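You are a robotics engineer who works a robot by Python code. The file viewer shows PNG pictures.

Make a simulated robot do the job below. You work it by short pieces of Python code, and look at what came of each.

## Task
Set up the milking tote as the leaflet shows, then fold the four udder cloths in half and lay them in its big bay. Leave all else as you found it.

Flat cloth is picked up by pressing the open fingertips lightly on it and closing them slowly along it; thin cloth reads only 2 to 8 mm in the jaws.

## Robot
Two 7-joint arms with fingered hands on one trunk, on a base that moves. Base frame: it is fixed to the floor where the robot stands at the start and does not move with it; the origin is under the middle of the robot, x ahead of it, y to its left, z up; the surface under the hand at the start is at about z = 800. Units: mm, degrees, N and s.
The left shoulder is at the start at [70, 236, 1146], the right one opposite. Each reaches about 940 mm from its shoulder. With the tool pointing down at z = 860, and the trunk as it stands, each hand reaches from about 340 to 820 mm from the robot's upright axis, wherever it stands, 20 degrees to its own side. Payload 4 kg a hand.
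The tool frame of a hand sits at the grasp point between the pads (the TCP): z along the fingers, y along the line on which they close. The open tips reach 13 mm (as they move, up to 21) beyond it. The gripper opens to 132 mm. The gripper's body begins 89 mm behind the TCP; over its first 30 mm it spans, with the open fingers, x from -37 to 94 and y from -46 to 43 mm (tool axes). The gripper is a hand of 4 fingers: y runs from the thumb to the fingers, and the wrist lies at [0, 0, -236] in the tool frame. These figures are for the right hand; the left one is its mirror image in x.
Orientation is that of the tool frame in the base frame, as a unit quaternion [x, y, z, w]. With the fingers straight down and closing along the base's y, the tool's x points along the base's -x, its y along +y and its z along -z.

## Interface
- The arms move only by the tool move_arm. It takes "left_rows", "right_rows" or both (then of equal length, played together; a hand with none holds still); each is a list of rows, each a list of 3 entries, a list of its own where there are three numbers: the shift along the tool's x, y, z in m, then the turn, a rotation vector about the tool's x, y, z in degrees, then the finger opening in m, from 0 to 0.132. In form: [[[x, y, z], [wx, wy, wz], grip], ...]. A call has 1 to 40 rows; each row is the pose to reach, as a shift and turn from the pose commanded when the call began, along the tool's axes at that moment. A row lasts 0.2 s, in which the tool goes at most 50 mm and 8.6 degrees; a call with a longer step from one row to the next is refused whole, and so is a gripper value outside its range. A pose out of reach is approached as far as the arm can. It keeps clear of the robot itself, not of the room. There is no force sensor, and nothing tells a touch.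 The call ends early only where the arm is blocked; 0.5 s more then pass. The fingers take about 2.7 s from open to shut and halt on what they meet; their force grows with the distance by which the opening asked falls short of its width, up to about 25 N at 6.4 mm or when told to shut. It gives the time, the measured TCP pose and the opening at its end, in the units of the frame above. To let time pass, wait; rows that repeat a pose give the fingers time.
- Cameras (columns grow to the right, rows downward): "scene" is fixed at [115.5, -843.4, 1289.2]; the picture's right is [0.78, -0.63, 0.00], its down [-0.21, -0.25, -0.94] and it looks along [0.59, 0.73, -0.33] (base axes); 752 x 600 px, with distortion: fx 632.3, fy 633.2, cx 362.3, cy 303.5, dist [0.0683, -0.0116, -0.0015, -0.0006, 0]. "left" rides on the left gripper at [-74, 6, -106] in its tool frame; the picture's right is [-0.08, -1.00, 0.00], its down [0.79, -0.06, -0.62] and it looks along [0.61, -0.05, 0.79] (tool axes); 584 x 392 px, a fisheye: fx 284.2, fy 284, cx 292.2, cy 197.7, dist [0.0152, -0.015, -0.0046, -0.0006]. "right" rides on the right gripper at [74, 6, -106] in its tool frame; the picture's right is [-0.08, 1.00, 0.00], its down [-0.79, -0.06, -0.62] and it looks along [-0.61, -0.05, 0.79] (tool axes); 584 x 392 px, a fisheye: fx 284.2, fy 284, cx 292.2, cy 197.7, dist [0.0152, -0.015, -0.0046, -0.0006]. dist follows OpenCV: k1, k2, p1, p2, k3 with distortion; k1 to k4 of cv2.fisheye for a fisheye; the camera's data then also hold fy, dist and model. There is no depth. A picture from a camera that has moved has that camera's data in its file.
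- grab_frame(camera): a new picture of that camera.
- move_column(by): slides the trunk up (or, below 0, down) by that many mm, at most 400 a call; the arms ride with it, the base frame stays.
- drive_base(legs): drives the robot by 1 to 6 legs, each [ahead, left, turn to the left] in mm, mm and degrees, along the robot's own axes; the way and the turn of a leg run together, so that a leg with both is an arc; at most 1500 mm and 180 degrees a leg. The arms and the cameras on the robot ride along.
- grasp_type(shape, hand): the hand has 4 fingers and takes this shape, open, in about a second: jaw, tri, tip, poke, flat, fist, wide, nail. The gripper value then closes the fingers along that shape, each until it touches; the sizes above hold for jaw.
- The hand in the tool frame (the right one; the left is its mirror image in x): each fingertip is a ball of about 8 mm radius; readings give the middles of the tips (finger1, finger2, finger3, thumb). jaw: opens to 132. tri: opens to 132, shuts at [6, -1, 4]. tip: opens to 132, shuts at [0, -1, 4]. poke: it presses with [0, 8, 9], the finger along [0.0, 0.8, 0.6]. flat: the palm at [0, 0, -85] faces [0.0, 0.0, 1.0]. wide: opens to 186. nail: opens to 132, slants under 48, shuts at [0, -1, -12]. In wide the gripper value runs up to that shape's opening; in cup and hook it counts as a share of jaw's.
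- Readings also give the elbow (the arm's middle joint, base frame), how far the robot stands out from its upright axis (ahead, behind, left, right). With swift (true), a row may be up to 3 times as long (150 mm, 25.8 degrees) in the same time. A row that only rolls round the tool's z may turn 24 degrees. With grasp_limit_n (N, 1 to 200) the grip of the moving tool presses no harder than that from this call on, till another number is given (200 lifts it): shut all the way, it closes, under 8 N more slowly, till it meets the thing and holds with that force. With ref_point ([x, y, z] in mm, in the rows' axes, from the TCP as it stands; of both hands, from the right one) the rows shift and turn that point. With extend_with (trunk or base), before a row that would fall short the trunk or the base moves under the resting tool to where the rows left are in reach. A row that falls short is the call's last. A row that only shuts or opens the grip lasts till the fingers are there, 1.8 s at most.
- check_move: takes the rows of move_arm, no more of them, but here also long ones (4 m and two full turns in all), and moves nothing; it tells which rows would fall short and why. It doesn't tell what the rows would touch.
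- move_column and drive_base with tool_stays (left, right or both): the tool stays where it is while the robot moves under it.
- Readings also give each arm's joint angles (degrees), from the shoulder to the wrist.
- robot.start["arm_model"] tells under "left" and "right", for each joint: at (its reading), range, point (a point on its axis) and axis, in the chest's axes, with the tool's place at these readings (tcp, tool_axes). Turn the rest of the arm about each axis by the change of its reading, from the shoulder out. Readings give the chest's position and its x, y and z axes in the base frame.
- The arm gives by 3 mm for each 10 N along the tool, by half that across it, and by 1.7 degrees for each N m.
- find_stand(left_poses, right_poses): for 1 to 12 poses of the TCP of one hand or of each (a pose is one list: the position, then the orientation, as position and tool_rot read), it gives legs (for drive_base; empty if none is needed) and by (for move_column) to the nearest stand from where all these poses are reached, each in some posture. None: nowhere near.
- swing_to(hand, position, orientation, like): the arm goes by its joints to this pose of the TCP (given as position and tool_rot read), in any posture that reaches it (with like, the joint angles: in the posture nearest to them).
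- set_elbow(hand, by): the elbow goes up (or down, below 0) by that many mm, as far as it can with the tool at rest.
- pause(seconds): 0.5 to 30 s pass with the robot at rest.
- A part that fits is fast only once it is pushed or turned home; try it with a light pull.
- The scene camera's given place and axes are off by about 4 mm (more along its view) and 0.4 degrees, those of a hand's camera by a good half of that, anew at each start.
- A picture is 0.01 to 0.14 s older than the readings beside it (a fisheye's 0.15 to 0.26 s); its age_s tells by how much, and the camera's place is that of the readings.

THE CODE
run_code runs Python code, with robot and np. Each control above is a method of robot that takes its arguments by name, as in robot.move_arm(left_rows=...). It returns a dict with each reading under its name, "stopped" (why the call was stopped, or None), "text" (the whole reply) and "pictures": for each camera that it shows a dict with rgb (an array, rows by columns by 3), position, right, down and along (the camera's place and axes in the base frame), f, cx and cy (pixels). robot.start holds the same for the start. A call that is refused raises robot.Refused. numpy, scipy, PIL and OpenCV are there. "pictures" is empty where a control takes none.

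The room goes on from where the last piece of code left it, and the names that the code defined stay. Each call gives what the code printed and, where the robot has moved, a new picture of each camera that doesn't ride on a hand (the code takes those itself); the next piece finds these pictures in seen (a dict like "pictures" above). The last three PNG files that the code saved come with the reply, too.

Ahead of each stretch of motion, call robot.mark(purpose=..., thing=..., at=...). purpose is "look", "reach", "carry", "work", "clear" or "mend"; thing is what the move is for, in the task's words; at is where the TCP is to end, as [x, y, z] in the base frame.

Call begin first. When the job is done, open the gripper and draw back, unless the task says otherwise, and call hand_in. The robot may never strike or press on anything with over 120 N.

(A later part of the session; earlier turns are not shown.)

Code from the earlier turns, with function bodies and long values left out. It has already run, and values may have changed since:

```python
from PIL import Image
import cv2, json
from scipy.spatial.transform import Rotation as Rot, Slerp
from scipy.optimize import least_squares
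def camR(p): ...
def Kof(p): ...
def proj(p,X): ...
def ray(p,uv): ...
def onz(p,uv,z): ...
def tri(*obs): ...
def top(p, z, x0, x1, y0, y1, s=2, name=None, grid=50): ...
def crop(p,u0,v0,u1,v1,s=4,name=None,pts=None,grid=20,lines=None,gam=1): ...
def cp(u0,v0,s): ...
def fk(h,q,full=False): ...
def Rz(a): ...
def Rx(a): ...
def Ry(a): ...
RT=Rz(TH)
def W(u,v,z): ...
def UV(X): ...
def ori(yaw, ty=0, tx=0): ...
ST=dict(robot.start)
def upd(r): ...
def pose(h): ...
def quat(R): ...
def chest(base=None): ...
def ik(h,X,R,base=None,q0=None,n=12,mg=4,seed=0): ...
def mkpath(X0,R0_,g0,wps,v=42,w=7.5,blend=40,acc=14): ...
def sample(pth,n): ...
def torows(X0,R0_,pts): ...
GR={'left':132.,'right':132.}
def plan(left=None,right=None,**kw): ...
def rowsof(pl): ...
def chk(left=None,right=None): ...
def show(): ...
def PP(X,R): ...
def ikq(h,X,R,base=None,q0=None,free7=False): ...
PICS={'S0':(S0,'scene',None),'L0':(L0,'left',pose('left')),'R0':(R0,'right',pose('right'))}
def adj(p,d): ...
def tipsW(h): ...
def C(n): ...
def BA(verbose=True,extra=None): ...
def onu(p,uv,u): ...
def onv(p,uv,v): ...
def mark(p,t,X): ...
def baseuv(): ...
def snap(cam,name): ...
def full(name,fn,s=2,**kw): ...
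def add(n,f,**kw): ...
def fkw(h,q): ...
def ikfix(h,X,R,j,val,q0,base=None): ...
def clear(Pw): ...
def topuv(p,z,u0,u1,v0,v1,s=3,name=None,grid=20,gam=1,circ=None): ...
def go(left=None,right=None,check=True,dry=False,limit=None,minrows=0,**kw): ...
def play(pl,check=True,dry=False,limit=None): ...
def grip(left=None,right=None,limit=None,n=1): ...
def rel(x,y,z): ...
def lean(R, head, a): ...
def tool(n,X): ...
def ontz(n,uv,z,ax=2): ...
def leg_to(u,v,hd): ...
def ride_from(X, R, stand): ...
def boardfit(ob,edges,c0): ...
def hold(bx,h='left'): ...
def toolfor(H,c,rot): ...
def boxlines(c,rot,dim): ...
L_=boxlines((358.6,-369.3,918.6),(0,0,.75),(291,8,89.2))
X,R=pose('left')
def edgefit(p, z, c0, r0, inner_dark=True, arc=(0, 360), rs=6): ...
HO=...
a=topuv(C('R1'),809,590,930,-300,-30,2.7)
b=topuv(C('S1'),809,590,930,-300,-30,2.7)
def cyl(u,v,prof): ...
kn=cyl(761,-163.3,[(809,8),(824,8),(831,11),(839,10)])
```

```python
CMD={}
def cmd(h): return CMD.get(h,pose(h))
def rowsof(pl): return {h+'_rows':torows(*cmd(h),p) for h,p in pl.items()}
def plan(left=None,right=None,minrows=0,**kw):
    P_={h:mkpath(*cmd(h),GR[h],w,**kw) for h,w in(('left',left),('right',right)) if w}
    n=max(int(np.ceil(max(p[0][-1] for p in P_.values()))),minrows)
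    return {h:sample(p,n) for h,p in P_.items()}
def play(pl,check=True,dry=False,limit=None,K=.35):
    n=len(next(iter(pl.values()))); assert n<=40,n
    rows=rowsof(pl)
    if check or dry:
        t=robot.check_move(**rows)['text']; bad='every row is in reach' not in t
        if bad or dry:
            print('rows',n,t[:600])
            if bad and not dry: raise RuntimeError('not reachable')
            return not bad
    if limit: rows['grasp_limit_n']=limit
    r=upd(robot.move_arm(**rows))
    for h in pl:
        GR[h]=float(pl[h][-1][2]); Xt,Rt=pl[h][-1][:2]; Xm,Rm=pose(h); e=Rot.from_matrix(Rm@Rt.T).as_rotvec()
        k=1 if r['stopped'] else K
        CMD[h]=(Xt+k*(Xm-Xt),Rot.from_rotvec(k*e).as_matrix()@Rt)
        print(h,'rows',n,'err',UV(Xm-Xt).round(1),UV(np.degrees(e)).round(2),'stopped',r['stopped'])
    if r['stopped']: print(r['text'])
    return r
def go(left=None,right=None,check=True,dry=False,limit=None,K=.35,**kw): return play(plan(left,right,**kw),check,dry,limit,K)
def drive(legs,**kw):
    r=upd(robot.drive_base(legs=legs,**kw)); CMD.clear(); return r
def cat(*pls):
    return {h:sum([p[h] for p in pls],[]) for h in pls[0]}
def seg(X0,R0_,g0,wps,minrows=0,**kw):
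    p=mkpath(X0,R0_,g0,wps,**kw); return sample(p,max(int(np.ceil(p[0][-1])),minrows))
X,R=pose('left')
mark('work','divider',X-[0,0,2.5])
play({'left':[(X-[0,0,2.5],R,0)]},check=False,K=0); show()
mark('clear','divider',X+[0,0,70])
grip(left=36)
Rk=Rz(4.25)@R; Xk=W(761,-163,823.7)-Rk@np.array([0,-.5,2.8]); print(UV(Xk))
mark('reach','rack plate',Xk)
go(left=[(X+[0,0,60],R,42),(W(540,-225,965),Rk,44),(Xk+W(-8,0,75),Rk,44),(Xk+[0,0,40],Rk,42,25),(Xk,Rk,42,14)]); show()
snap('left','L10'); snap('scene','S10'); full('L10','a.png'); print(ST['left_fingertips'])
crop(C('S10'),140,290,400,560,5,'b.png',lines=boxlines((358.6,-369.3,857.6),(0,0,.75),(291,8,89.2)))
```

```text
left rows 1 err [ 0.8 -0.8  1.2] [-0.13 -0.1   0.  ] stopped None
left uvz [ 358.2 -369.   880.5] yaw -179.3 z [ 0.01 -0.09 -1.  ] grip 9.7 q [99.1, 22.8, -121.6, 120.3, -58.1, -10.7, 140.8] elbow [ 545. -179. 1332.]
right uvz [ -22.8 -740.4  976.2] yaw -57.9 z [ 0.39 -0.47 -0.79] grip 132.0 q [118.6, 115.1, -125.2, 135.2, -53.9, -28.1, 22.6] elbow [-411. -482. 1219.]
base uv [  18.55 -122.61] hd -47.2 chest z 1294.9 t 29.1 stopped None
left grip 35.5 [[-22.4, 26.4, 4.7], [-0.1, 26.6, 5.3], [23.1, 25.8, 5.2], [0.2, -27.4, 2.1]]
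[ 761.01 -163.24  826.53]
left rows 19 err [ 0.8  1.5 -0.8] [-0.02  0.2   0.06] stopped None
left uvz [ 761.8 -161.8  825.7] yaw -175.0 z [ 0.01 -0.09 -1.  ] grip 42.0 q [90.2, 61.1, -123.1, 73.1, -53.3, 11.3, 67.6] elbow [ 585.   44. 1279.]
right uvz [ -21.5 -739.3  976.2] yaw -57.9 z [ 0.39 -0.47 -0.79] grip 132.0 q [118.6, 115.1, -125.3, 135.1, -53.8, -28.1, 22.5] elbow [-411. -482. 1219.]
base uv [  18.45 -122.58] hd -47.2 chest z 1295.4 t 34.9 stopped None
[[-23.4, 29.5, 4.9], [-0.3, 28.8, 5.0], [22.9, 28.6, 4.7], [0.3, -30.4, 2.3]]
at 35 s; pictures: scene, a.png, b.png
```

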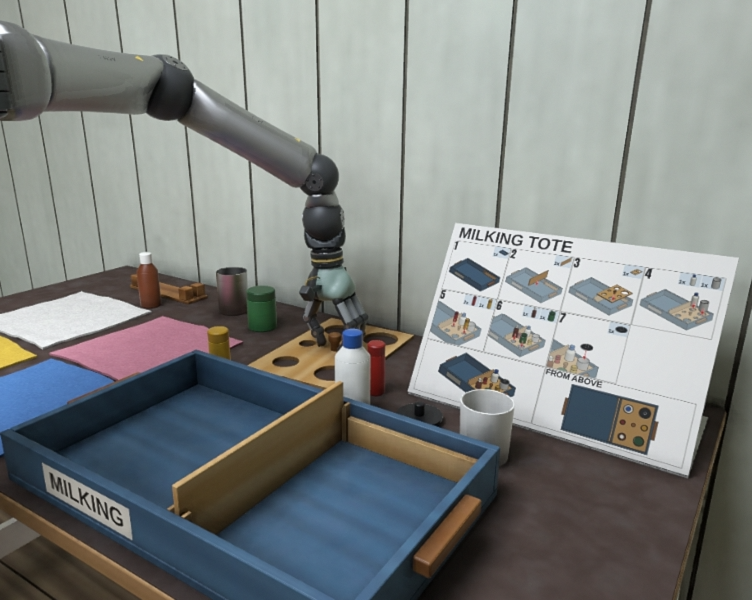

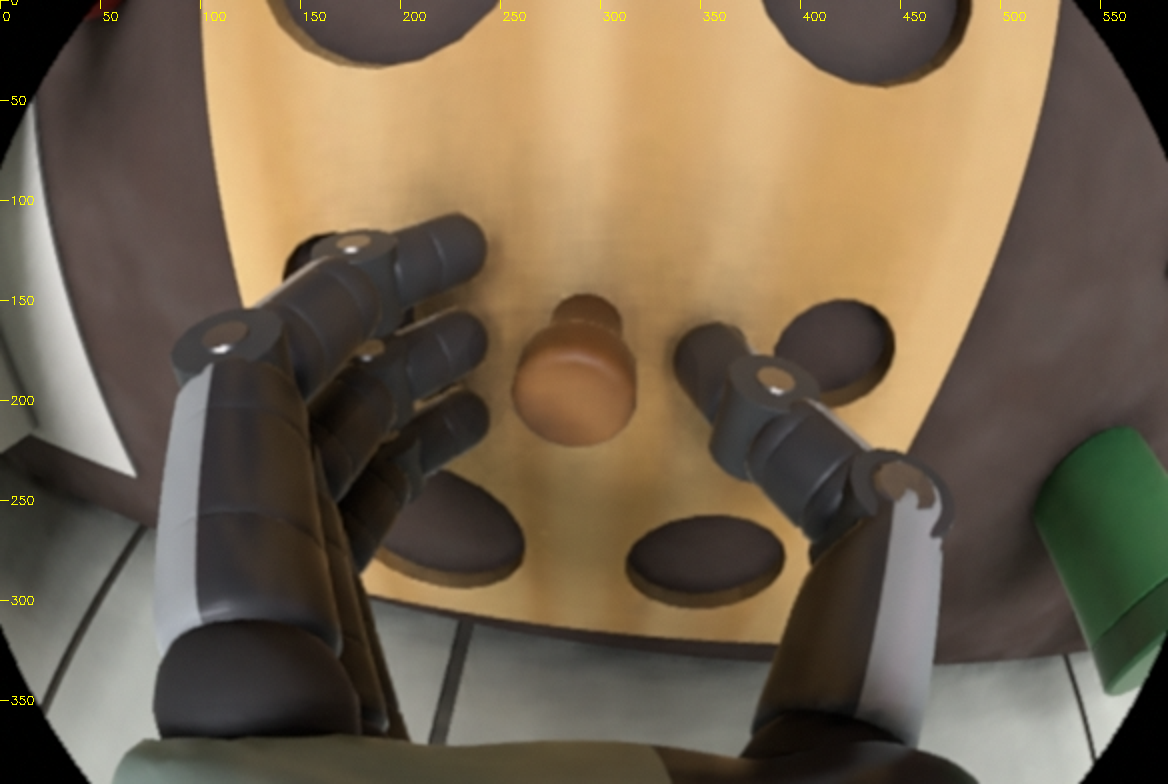

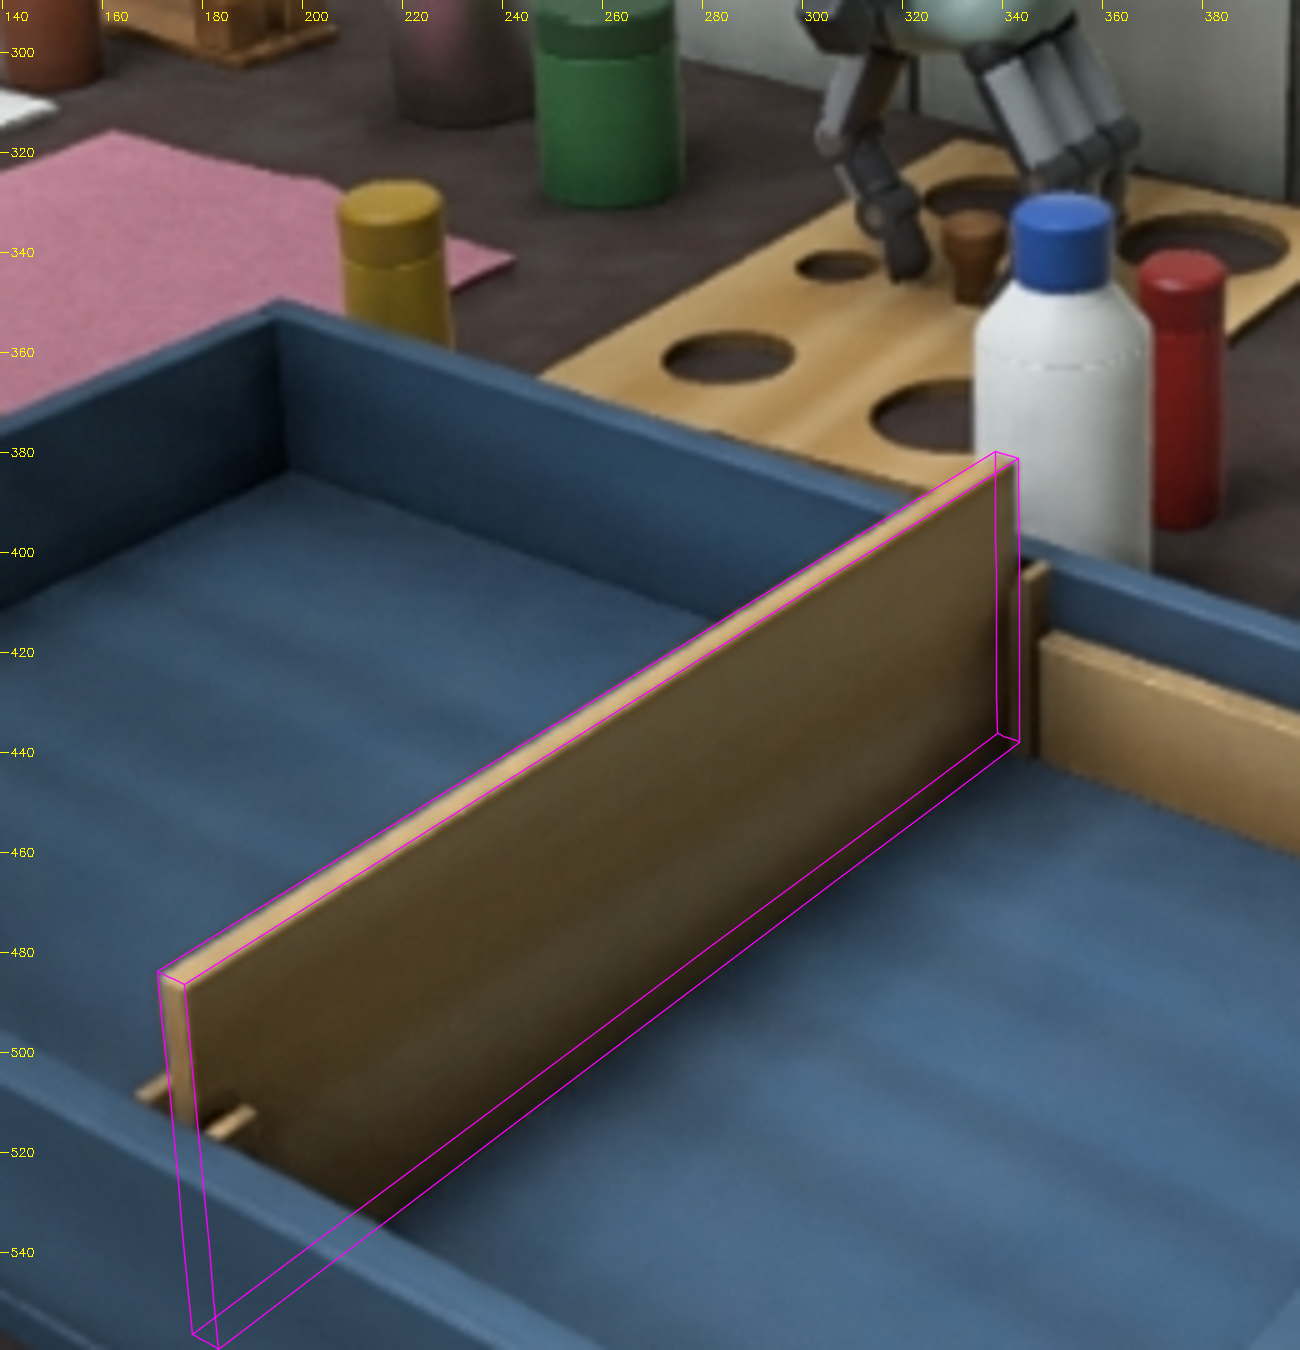

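```python
HO={'NL':(664.8,-121.3,24.7),'NR':(673.7,-221,31.7),'ML':(755.2,-98.5,16.7),'MR':(766.8,-227.4,19.6),'FR':(857.3,-204.8,35.6),'FL':(848,-105.2,28.4)}
Ls=sum([cyl(u,v,[(809,r)]) for u,v,r in HO.values()],[])+cyl(761,-163,[(809,8.5),(833,13),(840,11)])
tl=tipsW('left'); print(UV(tl))
crop(C('L10'),100,0,520,340,3,'a.png',lines=Ls,pts=tl)
print(edgefit(C('L10'),809,HO['FL'][:2],28.4),edgefit(C('L10'),809,HO['ML'][:2],16.7,arc=(-60,160)),edgefit(C('L10'),809,(761,-163),8.5,arc=(110,250),rs=3))
```

```text
[[ 741.11 -193.53  823.54]
 [ 764.06 -190.84  823.35]
 [ 787.15 -188.6   823.61]
 [ 759.51 -131.81  820.63]]
(array([ 848.06, -105.9 ,   28.8 ]), 0.09904894816225962) (array([754.69, -99.36,  16.79]), 0.0816041682754367) (array([ 760.74, -163.7 ,    8.84]), 0.05075827973911551)
at 35 s; pictures: a.png
```

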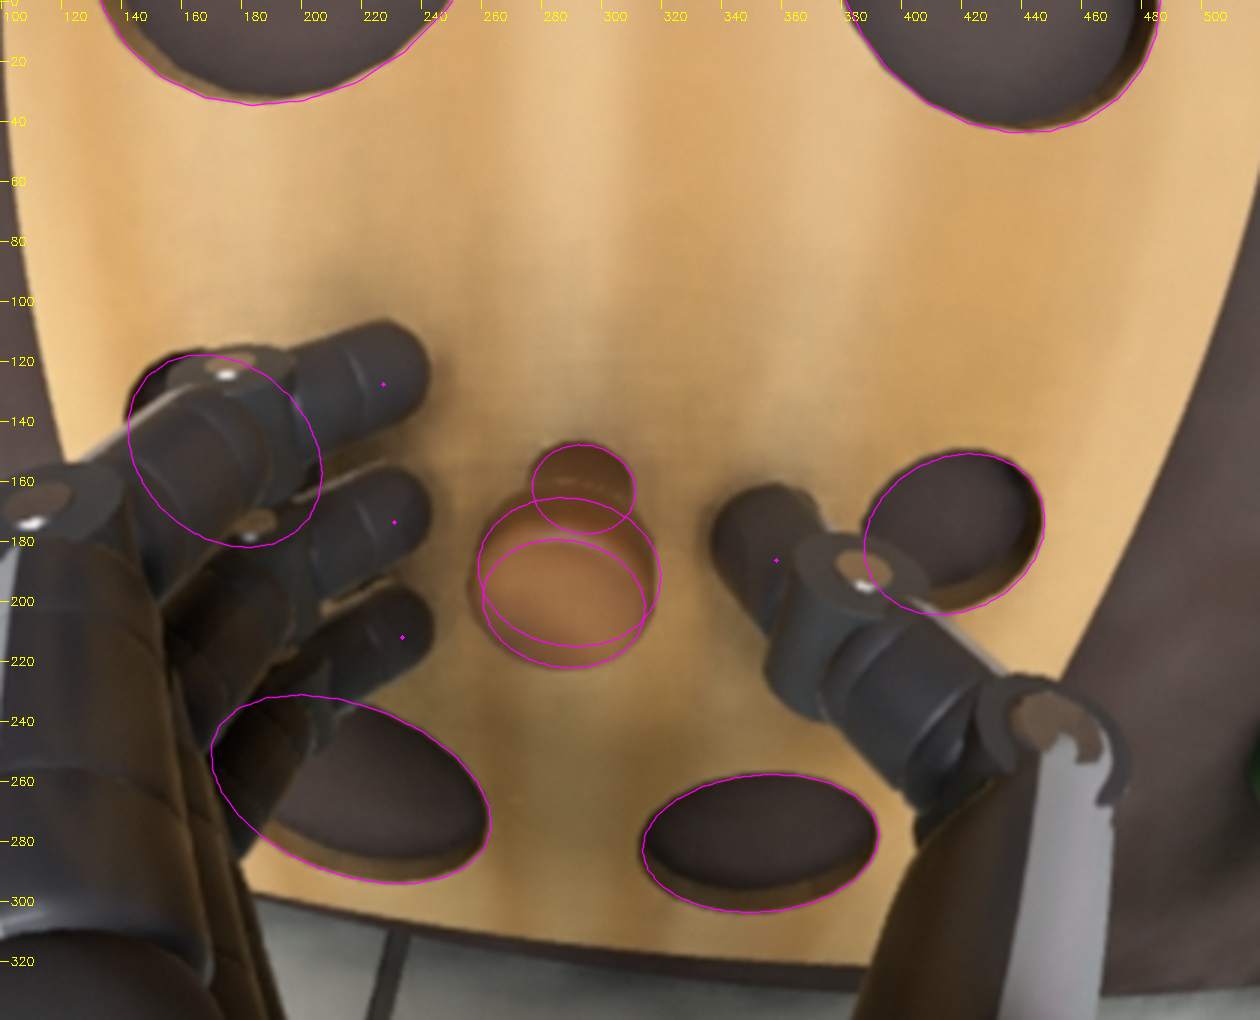

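```python
def close(h,d=(0,0,0),limit=None,to=0,first=None):
    X,R=cmd(h); X=X+W(*d); g=GR[h]
    return play({h:[(X,R,g-8 if first is None else first),(X,R,to),(X,R,to)]},check=False,limit=limit,K=0)
close('left',(-1,-2.2,0.3)); print(ST['left_grip_width'],ST['left_fingertips'])
snap('left','L11'); full('L11','a.png')
```

```text
left rows 3 err [-0.1 -0.3 -2.7] [-0.34  0.28  0.03] stopped None
10.5 [[-23.2, 0.6, 0.6], [-0.3, 20.7, 6.5], [23.9, 0.4, 1.2], [-0.1, -8.2, 1.5]]
at 37 s; pictures: scene, a.png
```

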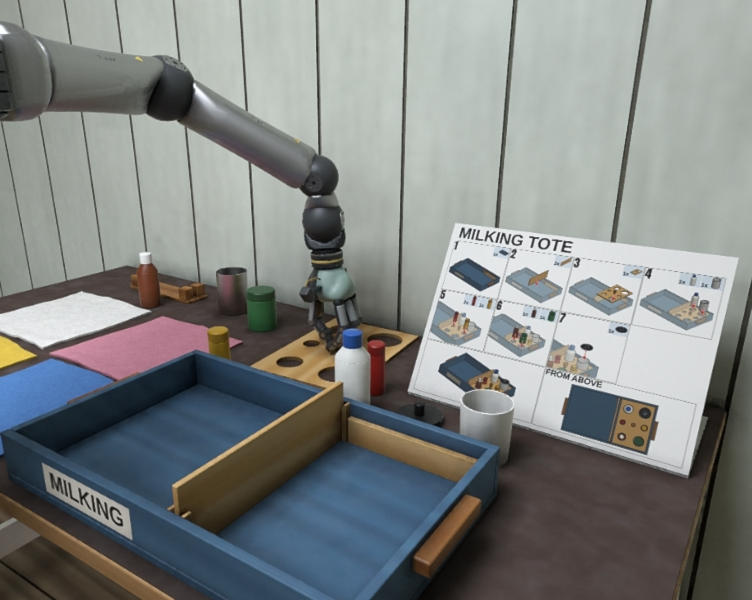

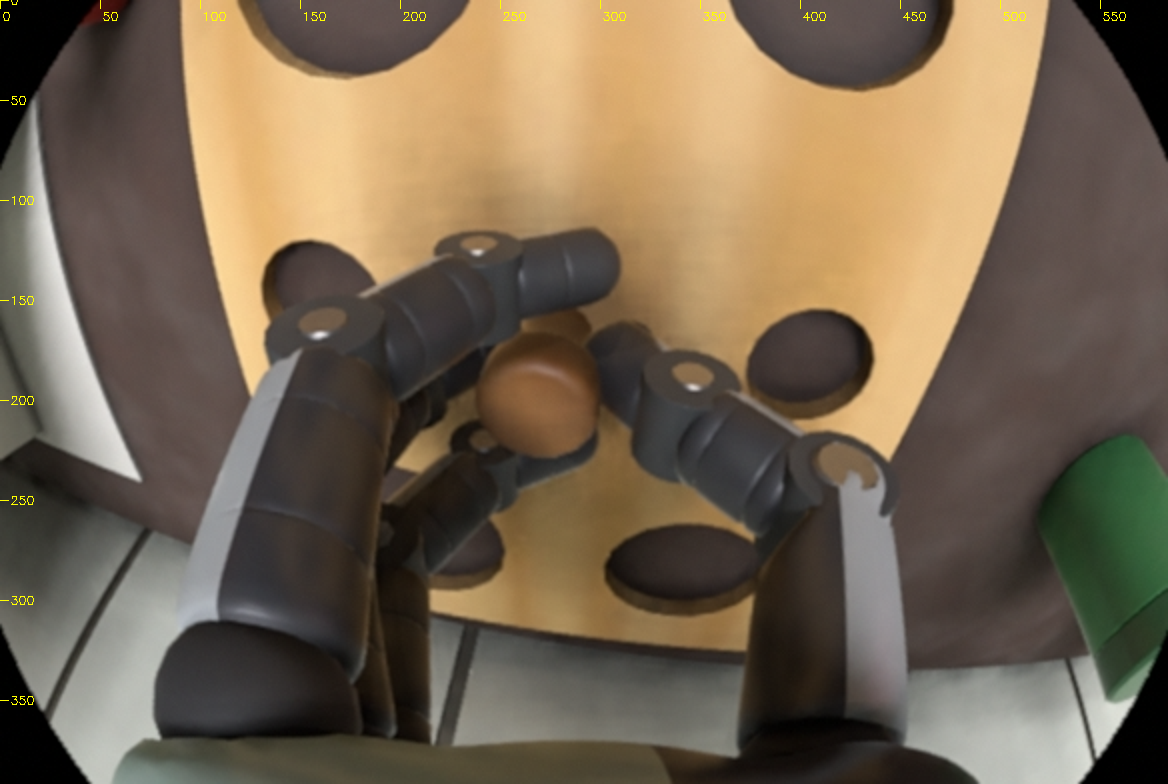

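```python
X,R=cmd('left')
mark('carry','rack plate',W(360,-484,876))
go(left=[(X+[0,0,40],R,0,15),(X+W(-25,5,120),R,0,25)]); show(); print(ST['left_grip_width'],ST['left_fingertips'])
snap('left','L12'); snap('scene','S12'); full('L12','a.png'); crop(C('S12'),210,220,450,380,6,'b.png')
```

```text
left rows 8 err [-0.4 -0.6 -2.6] [-0.13  0.14  0.04] stopped None
left uvz [ 734.9 -160.5  943.9] yaw -175.0 z [ 0.01 -0.09 -1.  ] grip 9.3 q [106.8, 69.6, -120.2, 88.2, -70.5, 8.1, 70.6] elbow [ 571.   96. 1327.]
right uvz [ -21.3 -740.9  975.7] yaw -58.1 z [ 0.39 -0.47 -0.79] grip 132.0 q [118.6, 115.1, -125.5, 135.0, -53.5, -28.1, 22.3] elbow [-408. -483. 1219.]
base uv [  18.45 -122.58] hd -47.2 chest z 1295.5 t 39.1 stopped None
9.3 [[-23.0, 0.2, -0.7], [0.0, 21.0, 6.6], [23.3, -0.1, 0.2], [0.1, -8.2, 1.2]]
at 39 s; pictures: scene, a.png, b.png
```

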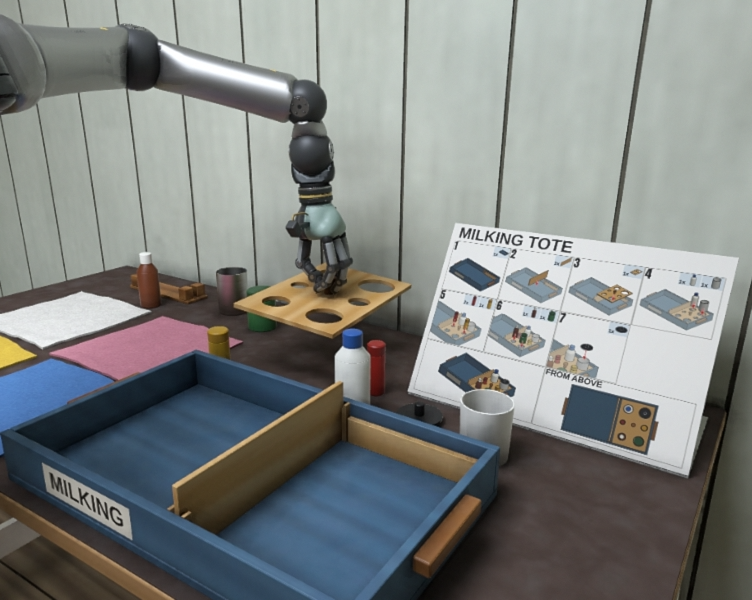

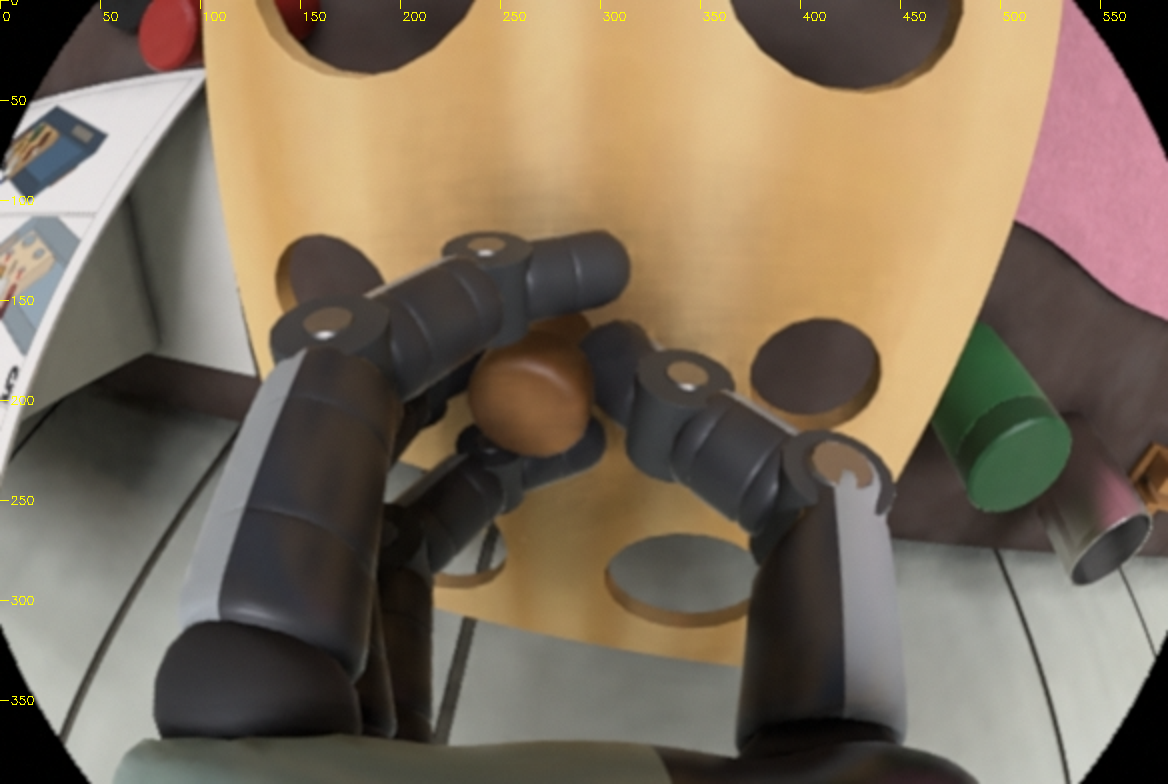

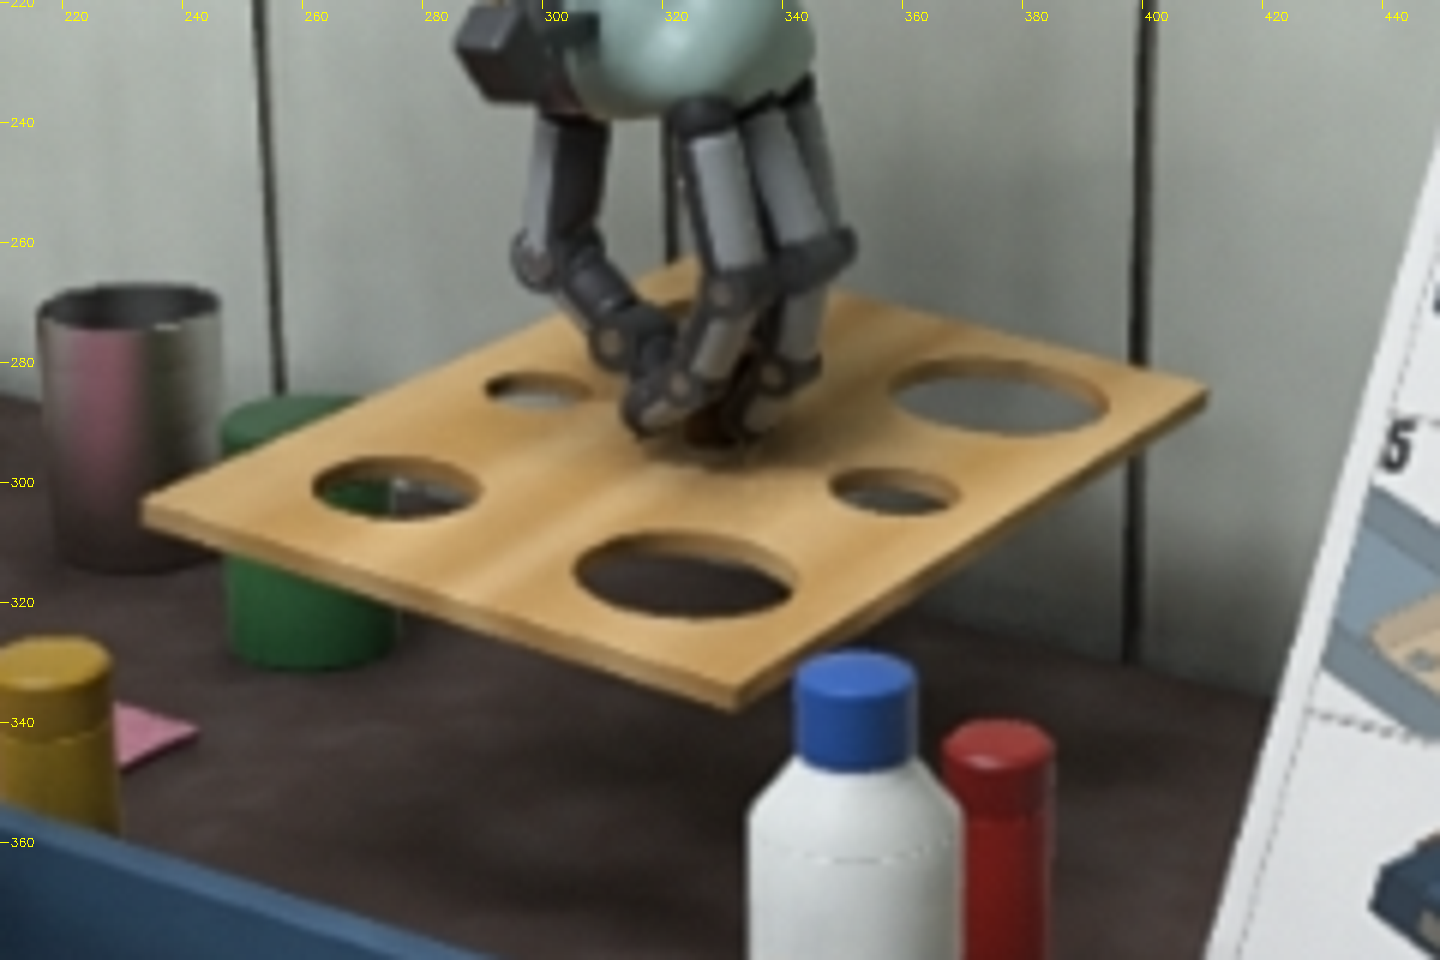

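```python
from scipy.ndimage import gaussian_filter1d, map_coordinates
PH={k:(Rz(-5.0)@np.array([u-761,v+163,0]))[:2].tolist()+[r] for k,(u,v,r) in HO.items()}; print(PH)
PTK=7.5
def plate_sil(x,cam):
    R=Rot.from_rotvec(np.radians(x[3:6])).as_matrix(); o=R.T@(UV(cam['position'])-x[:3]); P_=[];N=[]
    for a in np.linspace(-140,140,29):
        for s in(-1,1): P_.append((a,99.5*s)); N.append((0,s))
    for b in np.linspace(-94,94,20):
        for s in(-1,1): P_.append((146*s,b)); N.append((s,0))
    for u,v,r in PH.values():
        for a in np.radians(np.arange(0,360,15)): P_.append((u+r*np.cos(a),v+r*np.sin(a))); N.append((-np.cos(a),-np.sin(a)))
    P_=np.array(P_);N=np.array(N,float); facing=((o[:2]-P_)*N).sum(1)>0
    P3=np.c_[P_,np.where(facing,-PTK,0)]; N3=np.c_[N,0*N[:,0]]; T3=np.c_[-N[:,1],N[:,0],0*N[:,0]]
    return P3,N3,T3
def place(x,P3): return (x[:3]+P3@Rot.from_rotvec(np.radians(x[3:6])).as_matrix().T)@RT.T
def wood(rgb):
    a=rgb.astype(np.float32); return (a[...,0]+.5*a[...,1]-1.5*a[...,2])/(a.sum(2)+60)*3
def silfit(sil,x0,names,feat,rng=(12,8,5,3,2.5),thr=.03,prior=None,sig=.5):
    x=np.array(x0,float); F={n:feat(PICS[n][0]['rgb']) for n in names}
    for k in rng:
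        D=[]
        for n in names:
            cam=C(n); P3,N3,T3=sil(x,cam); uv=proj(cam,place(x,P3)); t=proj(cam,place(x,P3+.5*T3))-uv; o=proj(cam,place(x,P3+.5*N3))-uv
            nn=np.c_[-t[:,1],t[:,0]]; nn/=np.linalg.norm(nn,axis=1)[:,None]+1e-9; nn*=np.sign((nn*o).sum(1))[:,None]
            s=np.arange(-k-2,k+2.01,.25); G=uv[:,None]+s[None,:,None]*nn[:,None]
            h,w=F[n].shape[:2]; ok=(G[...,0].min(1)>0)&(G[...,0].max(1)<w-1)&(G[...,1].min(1)>0)&(G[...,1].max(1)<h-1)
            if F[n].ndim==2:
                I=map_coordinates(F[n],[G[...,1],G[...,0]],order=1,mode='nearest'); g=-gaussian_filter1d(I,3,axis=1,order=1,mode='nearest')*4
            else:
                g=np.sqrt(sum((gaussian_filter1d(map_coordinates(F[n][...,c],[G[...,1],G[...,0]],order=1,mode='nearest'),3,axis=1,order=1,mode='nearest')*4)**2 for c in range(3)))
            g[:,:8]=0;g[:,-8:]=0; j=g.argmax(1); ok&=(g.max(1)>thr)&(j>8)&(j<len(s)-9)
            D.append((cam,P3[ok],G[np.arange(len(j)),j][ok],nn[ok]))
        def f(x):
            r=[((proj(cam,place(x,P3))-q)*nn).sum(1)/sig for cam,P3,q,nn in D]
            if prior is not None: r.append((x-prior[0])/prior[1])
            return np.concatenate(r)
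        s_=least_squares(f,x,loss='cauchy',f_scale=max(1,k/3)); x=s_.x
    J=s_.jac; print('fit',x.round(2),'sd',np.sqrt(np.diag(np.linalg.inv(J.T@J+1e-6*np.eye(6)))).round(2),'n',[len(d[1]) for d in D],'med px',round(float(np.median(abs(s_.fun))*sig),2))
    return x
px=silfit(plate_sil,[736,-165,927,4,0,5],['S12','L12'],wood)
crop(C('S12'),210,220,450,380,6,'b.png',pts=place(px,plate_sil(px,C('S12'))[0])); full('L12','a.png',pts=place(px,plate_sil(px,C('L12'))[0]))
```

```text
{'NL': [-92.19953548384863, 49.925701362750516, 24.7], 'NR': [-92.02283022277352, -50.170596147450695, 31.7], 'ML': [-0.15638384170812694, 64.760061334854, 16.7], 'MR': [0.16509941598289204, -64.66044186504483, 19.6], 'FR': [92.29043937938295, -50.03403640683446, 35.6], 'FL': [91.70654066479652, 49.997503930656634, 28.4]}
fit [ 737.11 -167.78  932.14    5.     -0.03    5.35] sd [0.1  0.1  0.11 0.09 0.06 0.07] n [175, 120] med px 0.43
at 39 s; pictures: b.png, a.png
```

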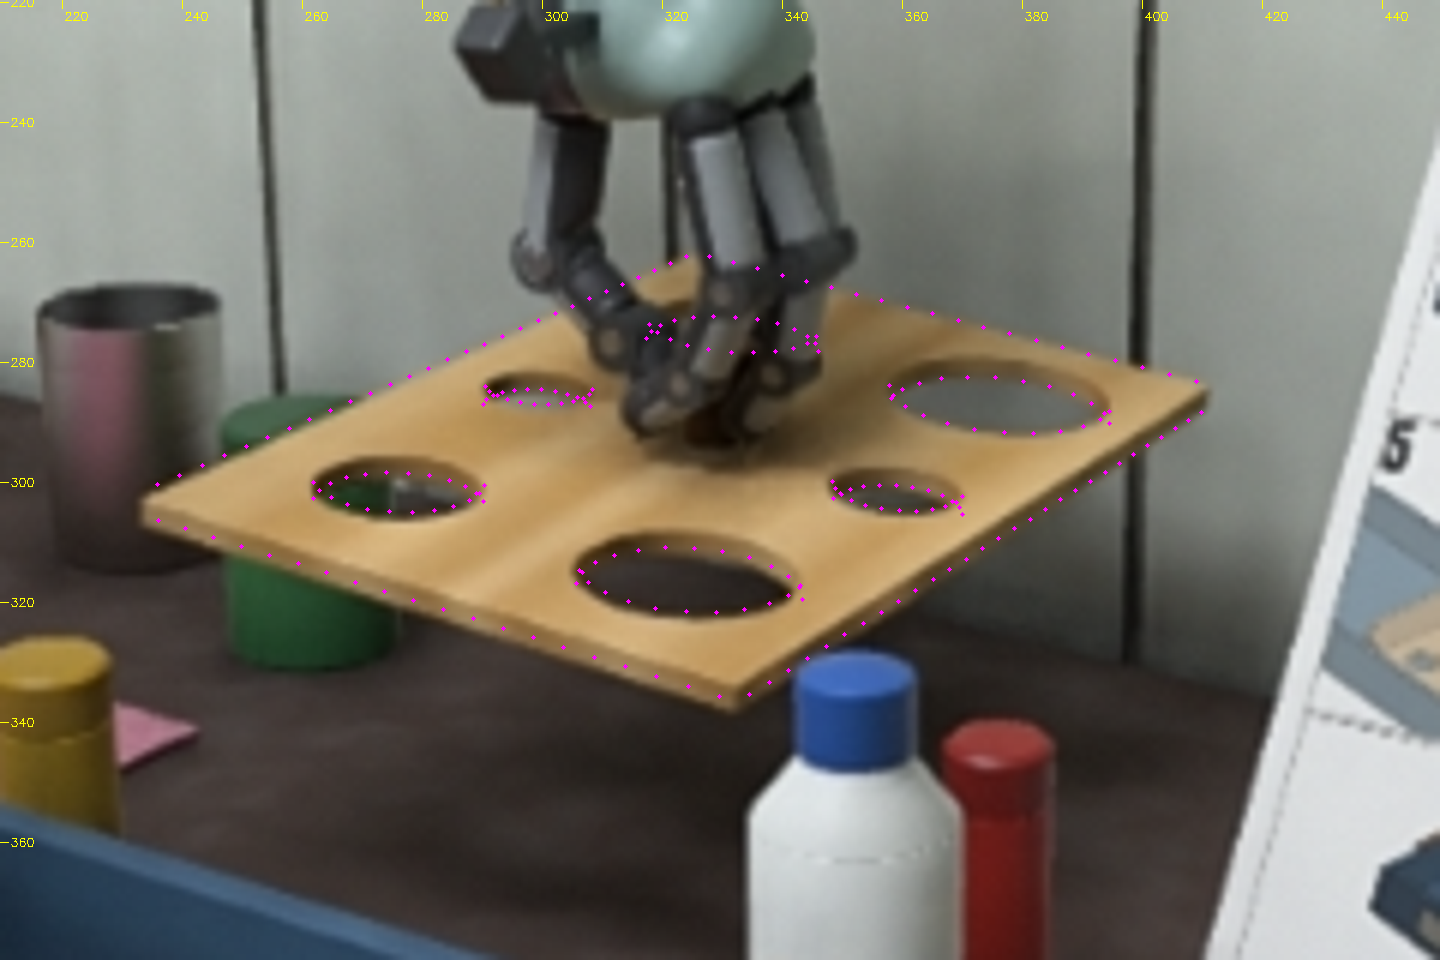

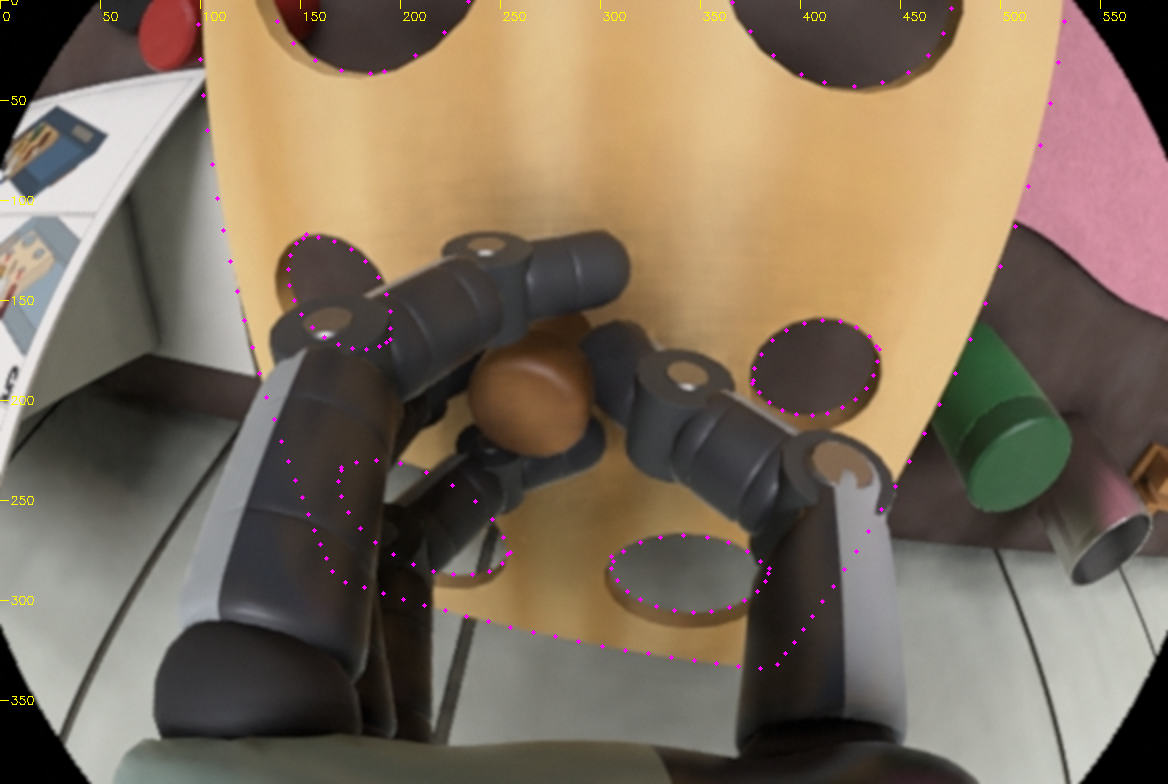

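```python
H=hold(px)
PC=(360.1,-485.4)
X1,R1_=toolfor(H,PC+(915,),(0,0,.75)); print(UV(X1))
go(left=[(W(520,-195,975),R1_,0),(W(385,-390,975),R1_,0),(X1+[0,0,30],R1_,0,30),(X1,R1_,0,15)],v=36,acc=10,blend=60); show(); print(ST['left_grip_width'],ST['left_fingertips'])
snap('left','L13'); snap('scene','S13')
def predict(H,h='left'):
    X,R=pose(h); return np.r_[UV(X+R@H[0]),np.degrees(Rot.from_matrix(RT.T@R@H[1]).as_rotvec())]
print(predict(H))
px=silfit(plate_sil,predict(H),['S13','L13'],wood)
crop(C('S13'),160,340,520,600,4,'b.png',pts=place(px,plate_sil(px,C('S13'))[0])); full('L13','a.png',pts=place(px,plate_sil(px,C('L13'))[0]))
```

```text
[ 358.48 -477.01  926.07]
left rows 21 err [-0.8 -0.3 -0.8] [ 0.06 -0.05  0.11] stopped None
left uvz [ 357.7 -477.3  925.3] yaw -179.5 z [-0.   -0.18 -0.98] grip 5.7 q [97.3, 17.2, -110.0, 105.8, -63.4, -5.3, 135.1] elbow [ 527. -209. 1328.]
right uvz [ -21.4 -741.4  974.4] yaw -58.1 z [ 0.39 -0.47 -0.79] grip 132.0 q [118.6, 115.1, -125.1, 135.3, -54.0, -28.1, 22.7] elbow [-414. -485. 1221.]
base uv [  18.45 -122.58] hd -47.2 chest z 1295.9 t 44.3 stopped None
5.7 [[-22.7, -1.7, 0.5], [-0.5, 20.1, 6.6], [22.4, 0.4, 0.8], [0.5, -8.6, 1.8]]
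[ 359.3  -485.65  914.22    0.06   -0.05    0.86]
fit [ 359.48 -486.59  914.26   -0.7    -0.41    1.02] sd [0.15 0.11 0.14 0.07 0.06 0.07] n [189, 100] med px 0.72
at 44 s; pictures: scene, b.png, a.png
```

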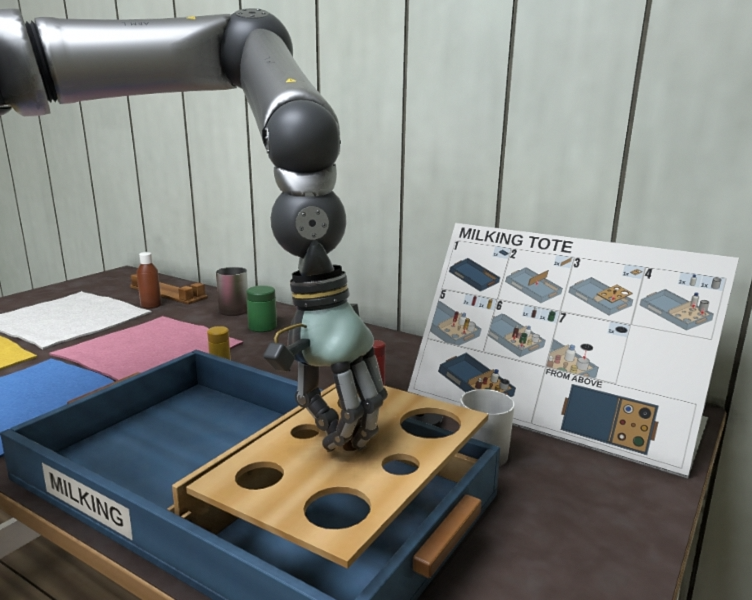

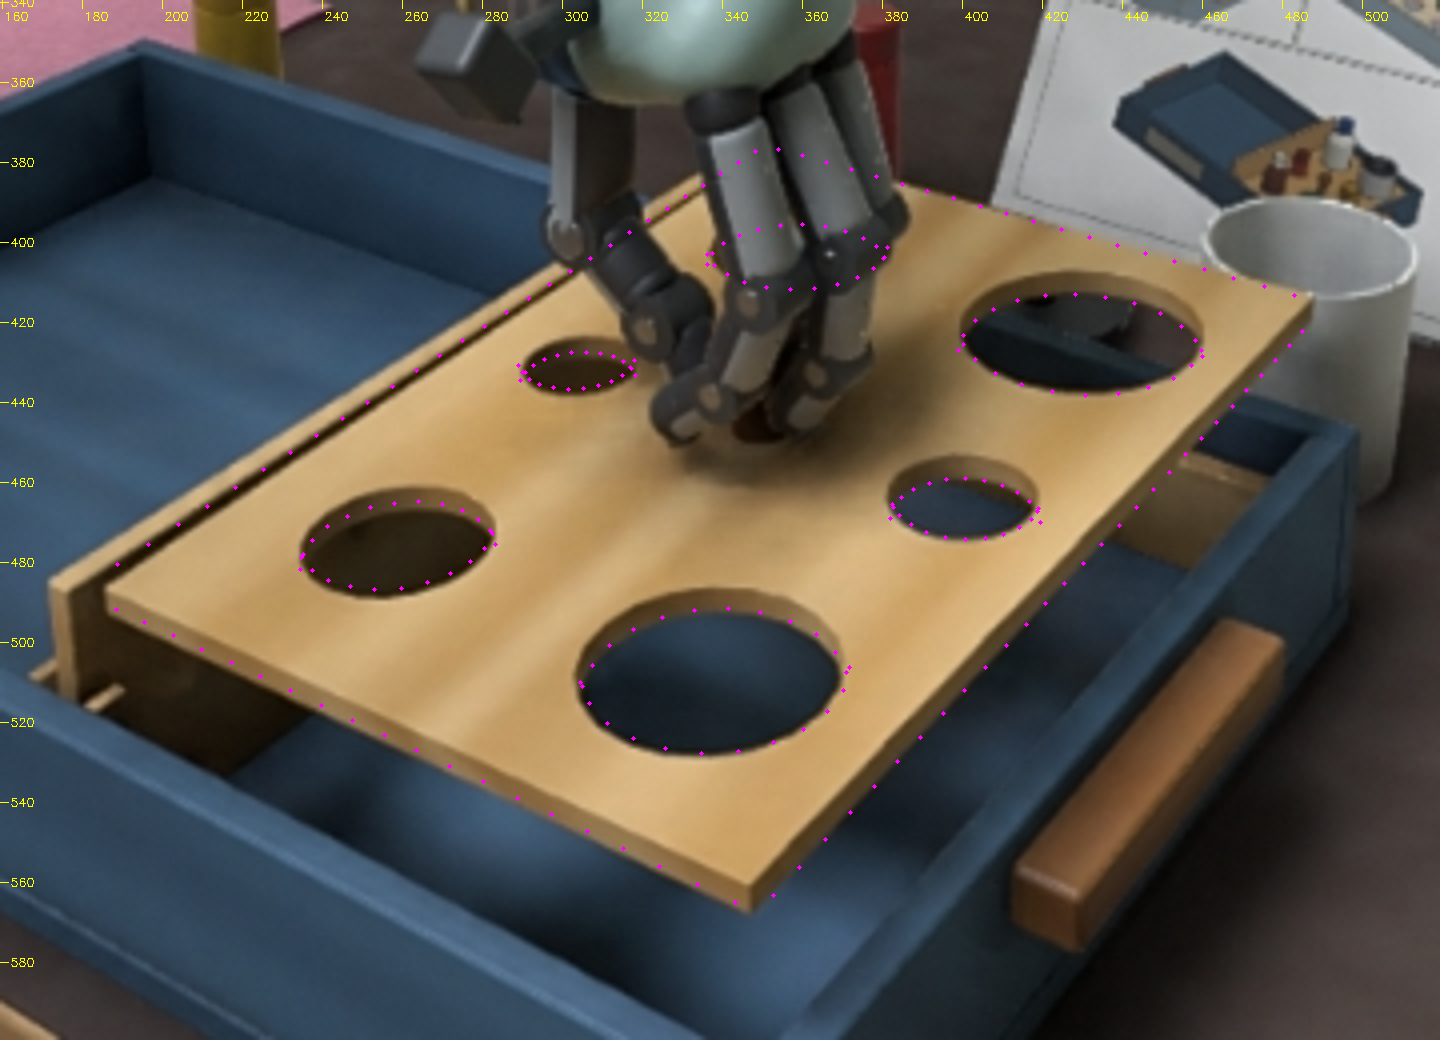

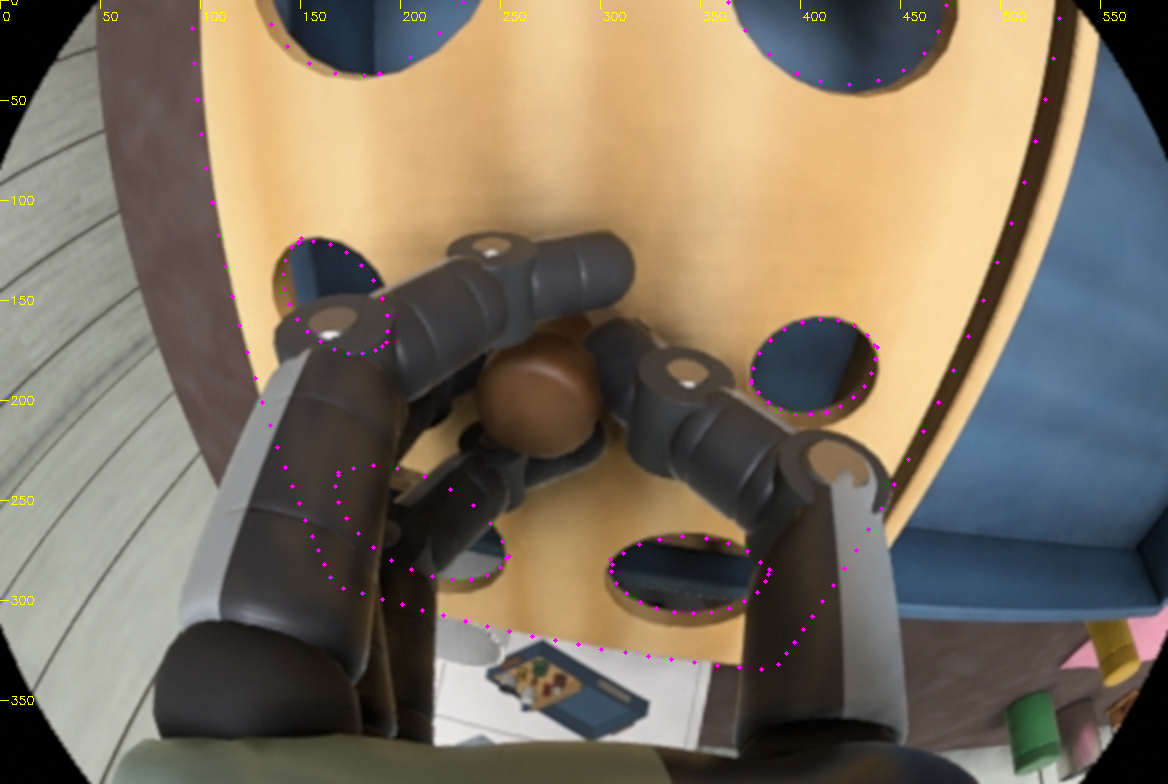

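```python
rgbf=lambda a:a.astype(np.float32)/255
px=silfit(plate_sil,px,['S13','L13'],rgbf,rng=(3,2,2),thr=.04)
H=hold(px)
X1,R1_=toolfor(H,PC+(881,),(0,0,.75))
def corr(h,Xt,Rt):
    # aim such that the measured pose lands on the target, for short moves
    X,R=pose(h); Xc,Rc=cmd(h); return Xc+(Xt-X),Rt@R.T@Rc
go(left=[corr('left',X1,R1_)+(0,12)]); show()
snap('left','L14'); snap('scene','S14'); print(predict(H))
px=silfit(plate_sil,predict(H),['S14','L14'],rgbf,rng=(4,3,2,2),thr=.04)
Rb=Rz(.75); des=[[W(*(np.r_[PC,881]+Rb@np.array([146*a,99.5*b,0]))) for a,b in[(-1,-1),(1,-1),(1,1),(-1,1),(-1,-1)]]]
crop(C('S14'),160,380,520,600,4,'b.png',lines=des); full('L14','a.png')
```

```text
fit [ 360.61 -485.94  912.18   -1.86   -1.06    0.34] sd [0.09 0.07 0.08 0.05 0.04 0.05] n [204, 115] med px 0.26
left rows 4 err [-0.  -1.  -0.4] [0.21 0.04 0.1 ] stopped None
left uvz [ 357.8 -478.1  894.5] yaw -178.9 z [-0.02 -0.14 -0.99] grip 5.7 q [94.8, 15.5, -112.5, 101.8, -61.3, -4.6, 133.3] elbow [ 521. -221. 1311.]
right uvz [ -21.2 -741.5  974.5] yaw -58.1 z [ 0.39 -0.47 -0.79] grip 132.0 q [118.6, 115.1, -124.9, 135.4, -54.2, -28.0, 22.9] elbow [-412. -481. 1216.]
base uv [  18.45 -122.58] hd -47.2 chest z 1294.5 t 45.4 stopped None
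[ 360.59 -486.23  881.03    0.17    0.08    0.79]
fit [ 360.19 -485.86  881.5    -0.03   -0.42    0.97] sd [0.1  0.09 0.09 0.06 0.05 0.06] n [196, 99] med px 0.29
at 45 s; pictures: scene, b.png, a.png
```

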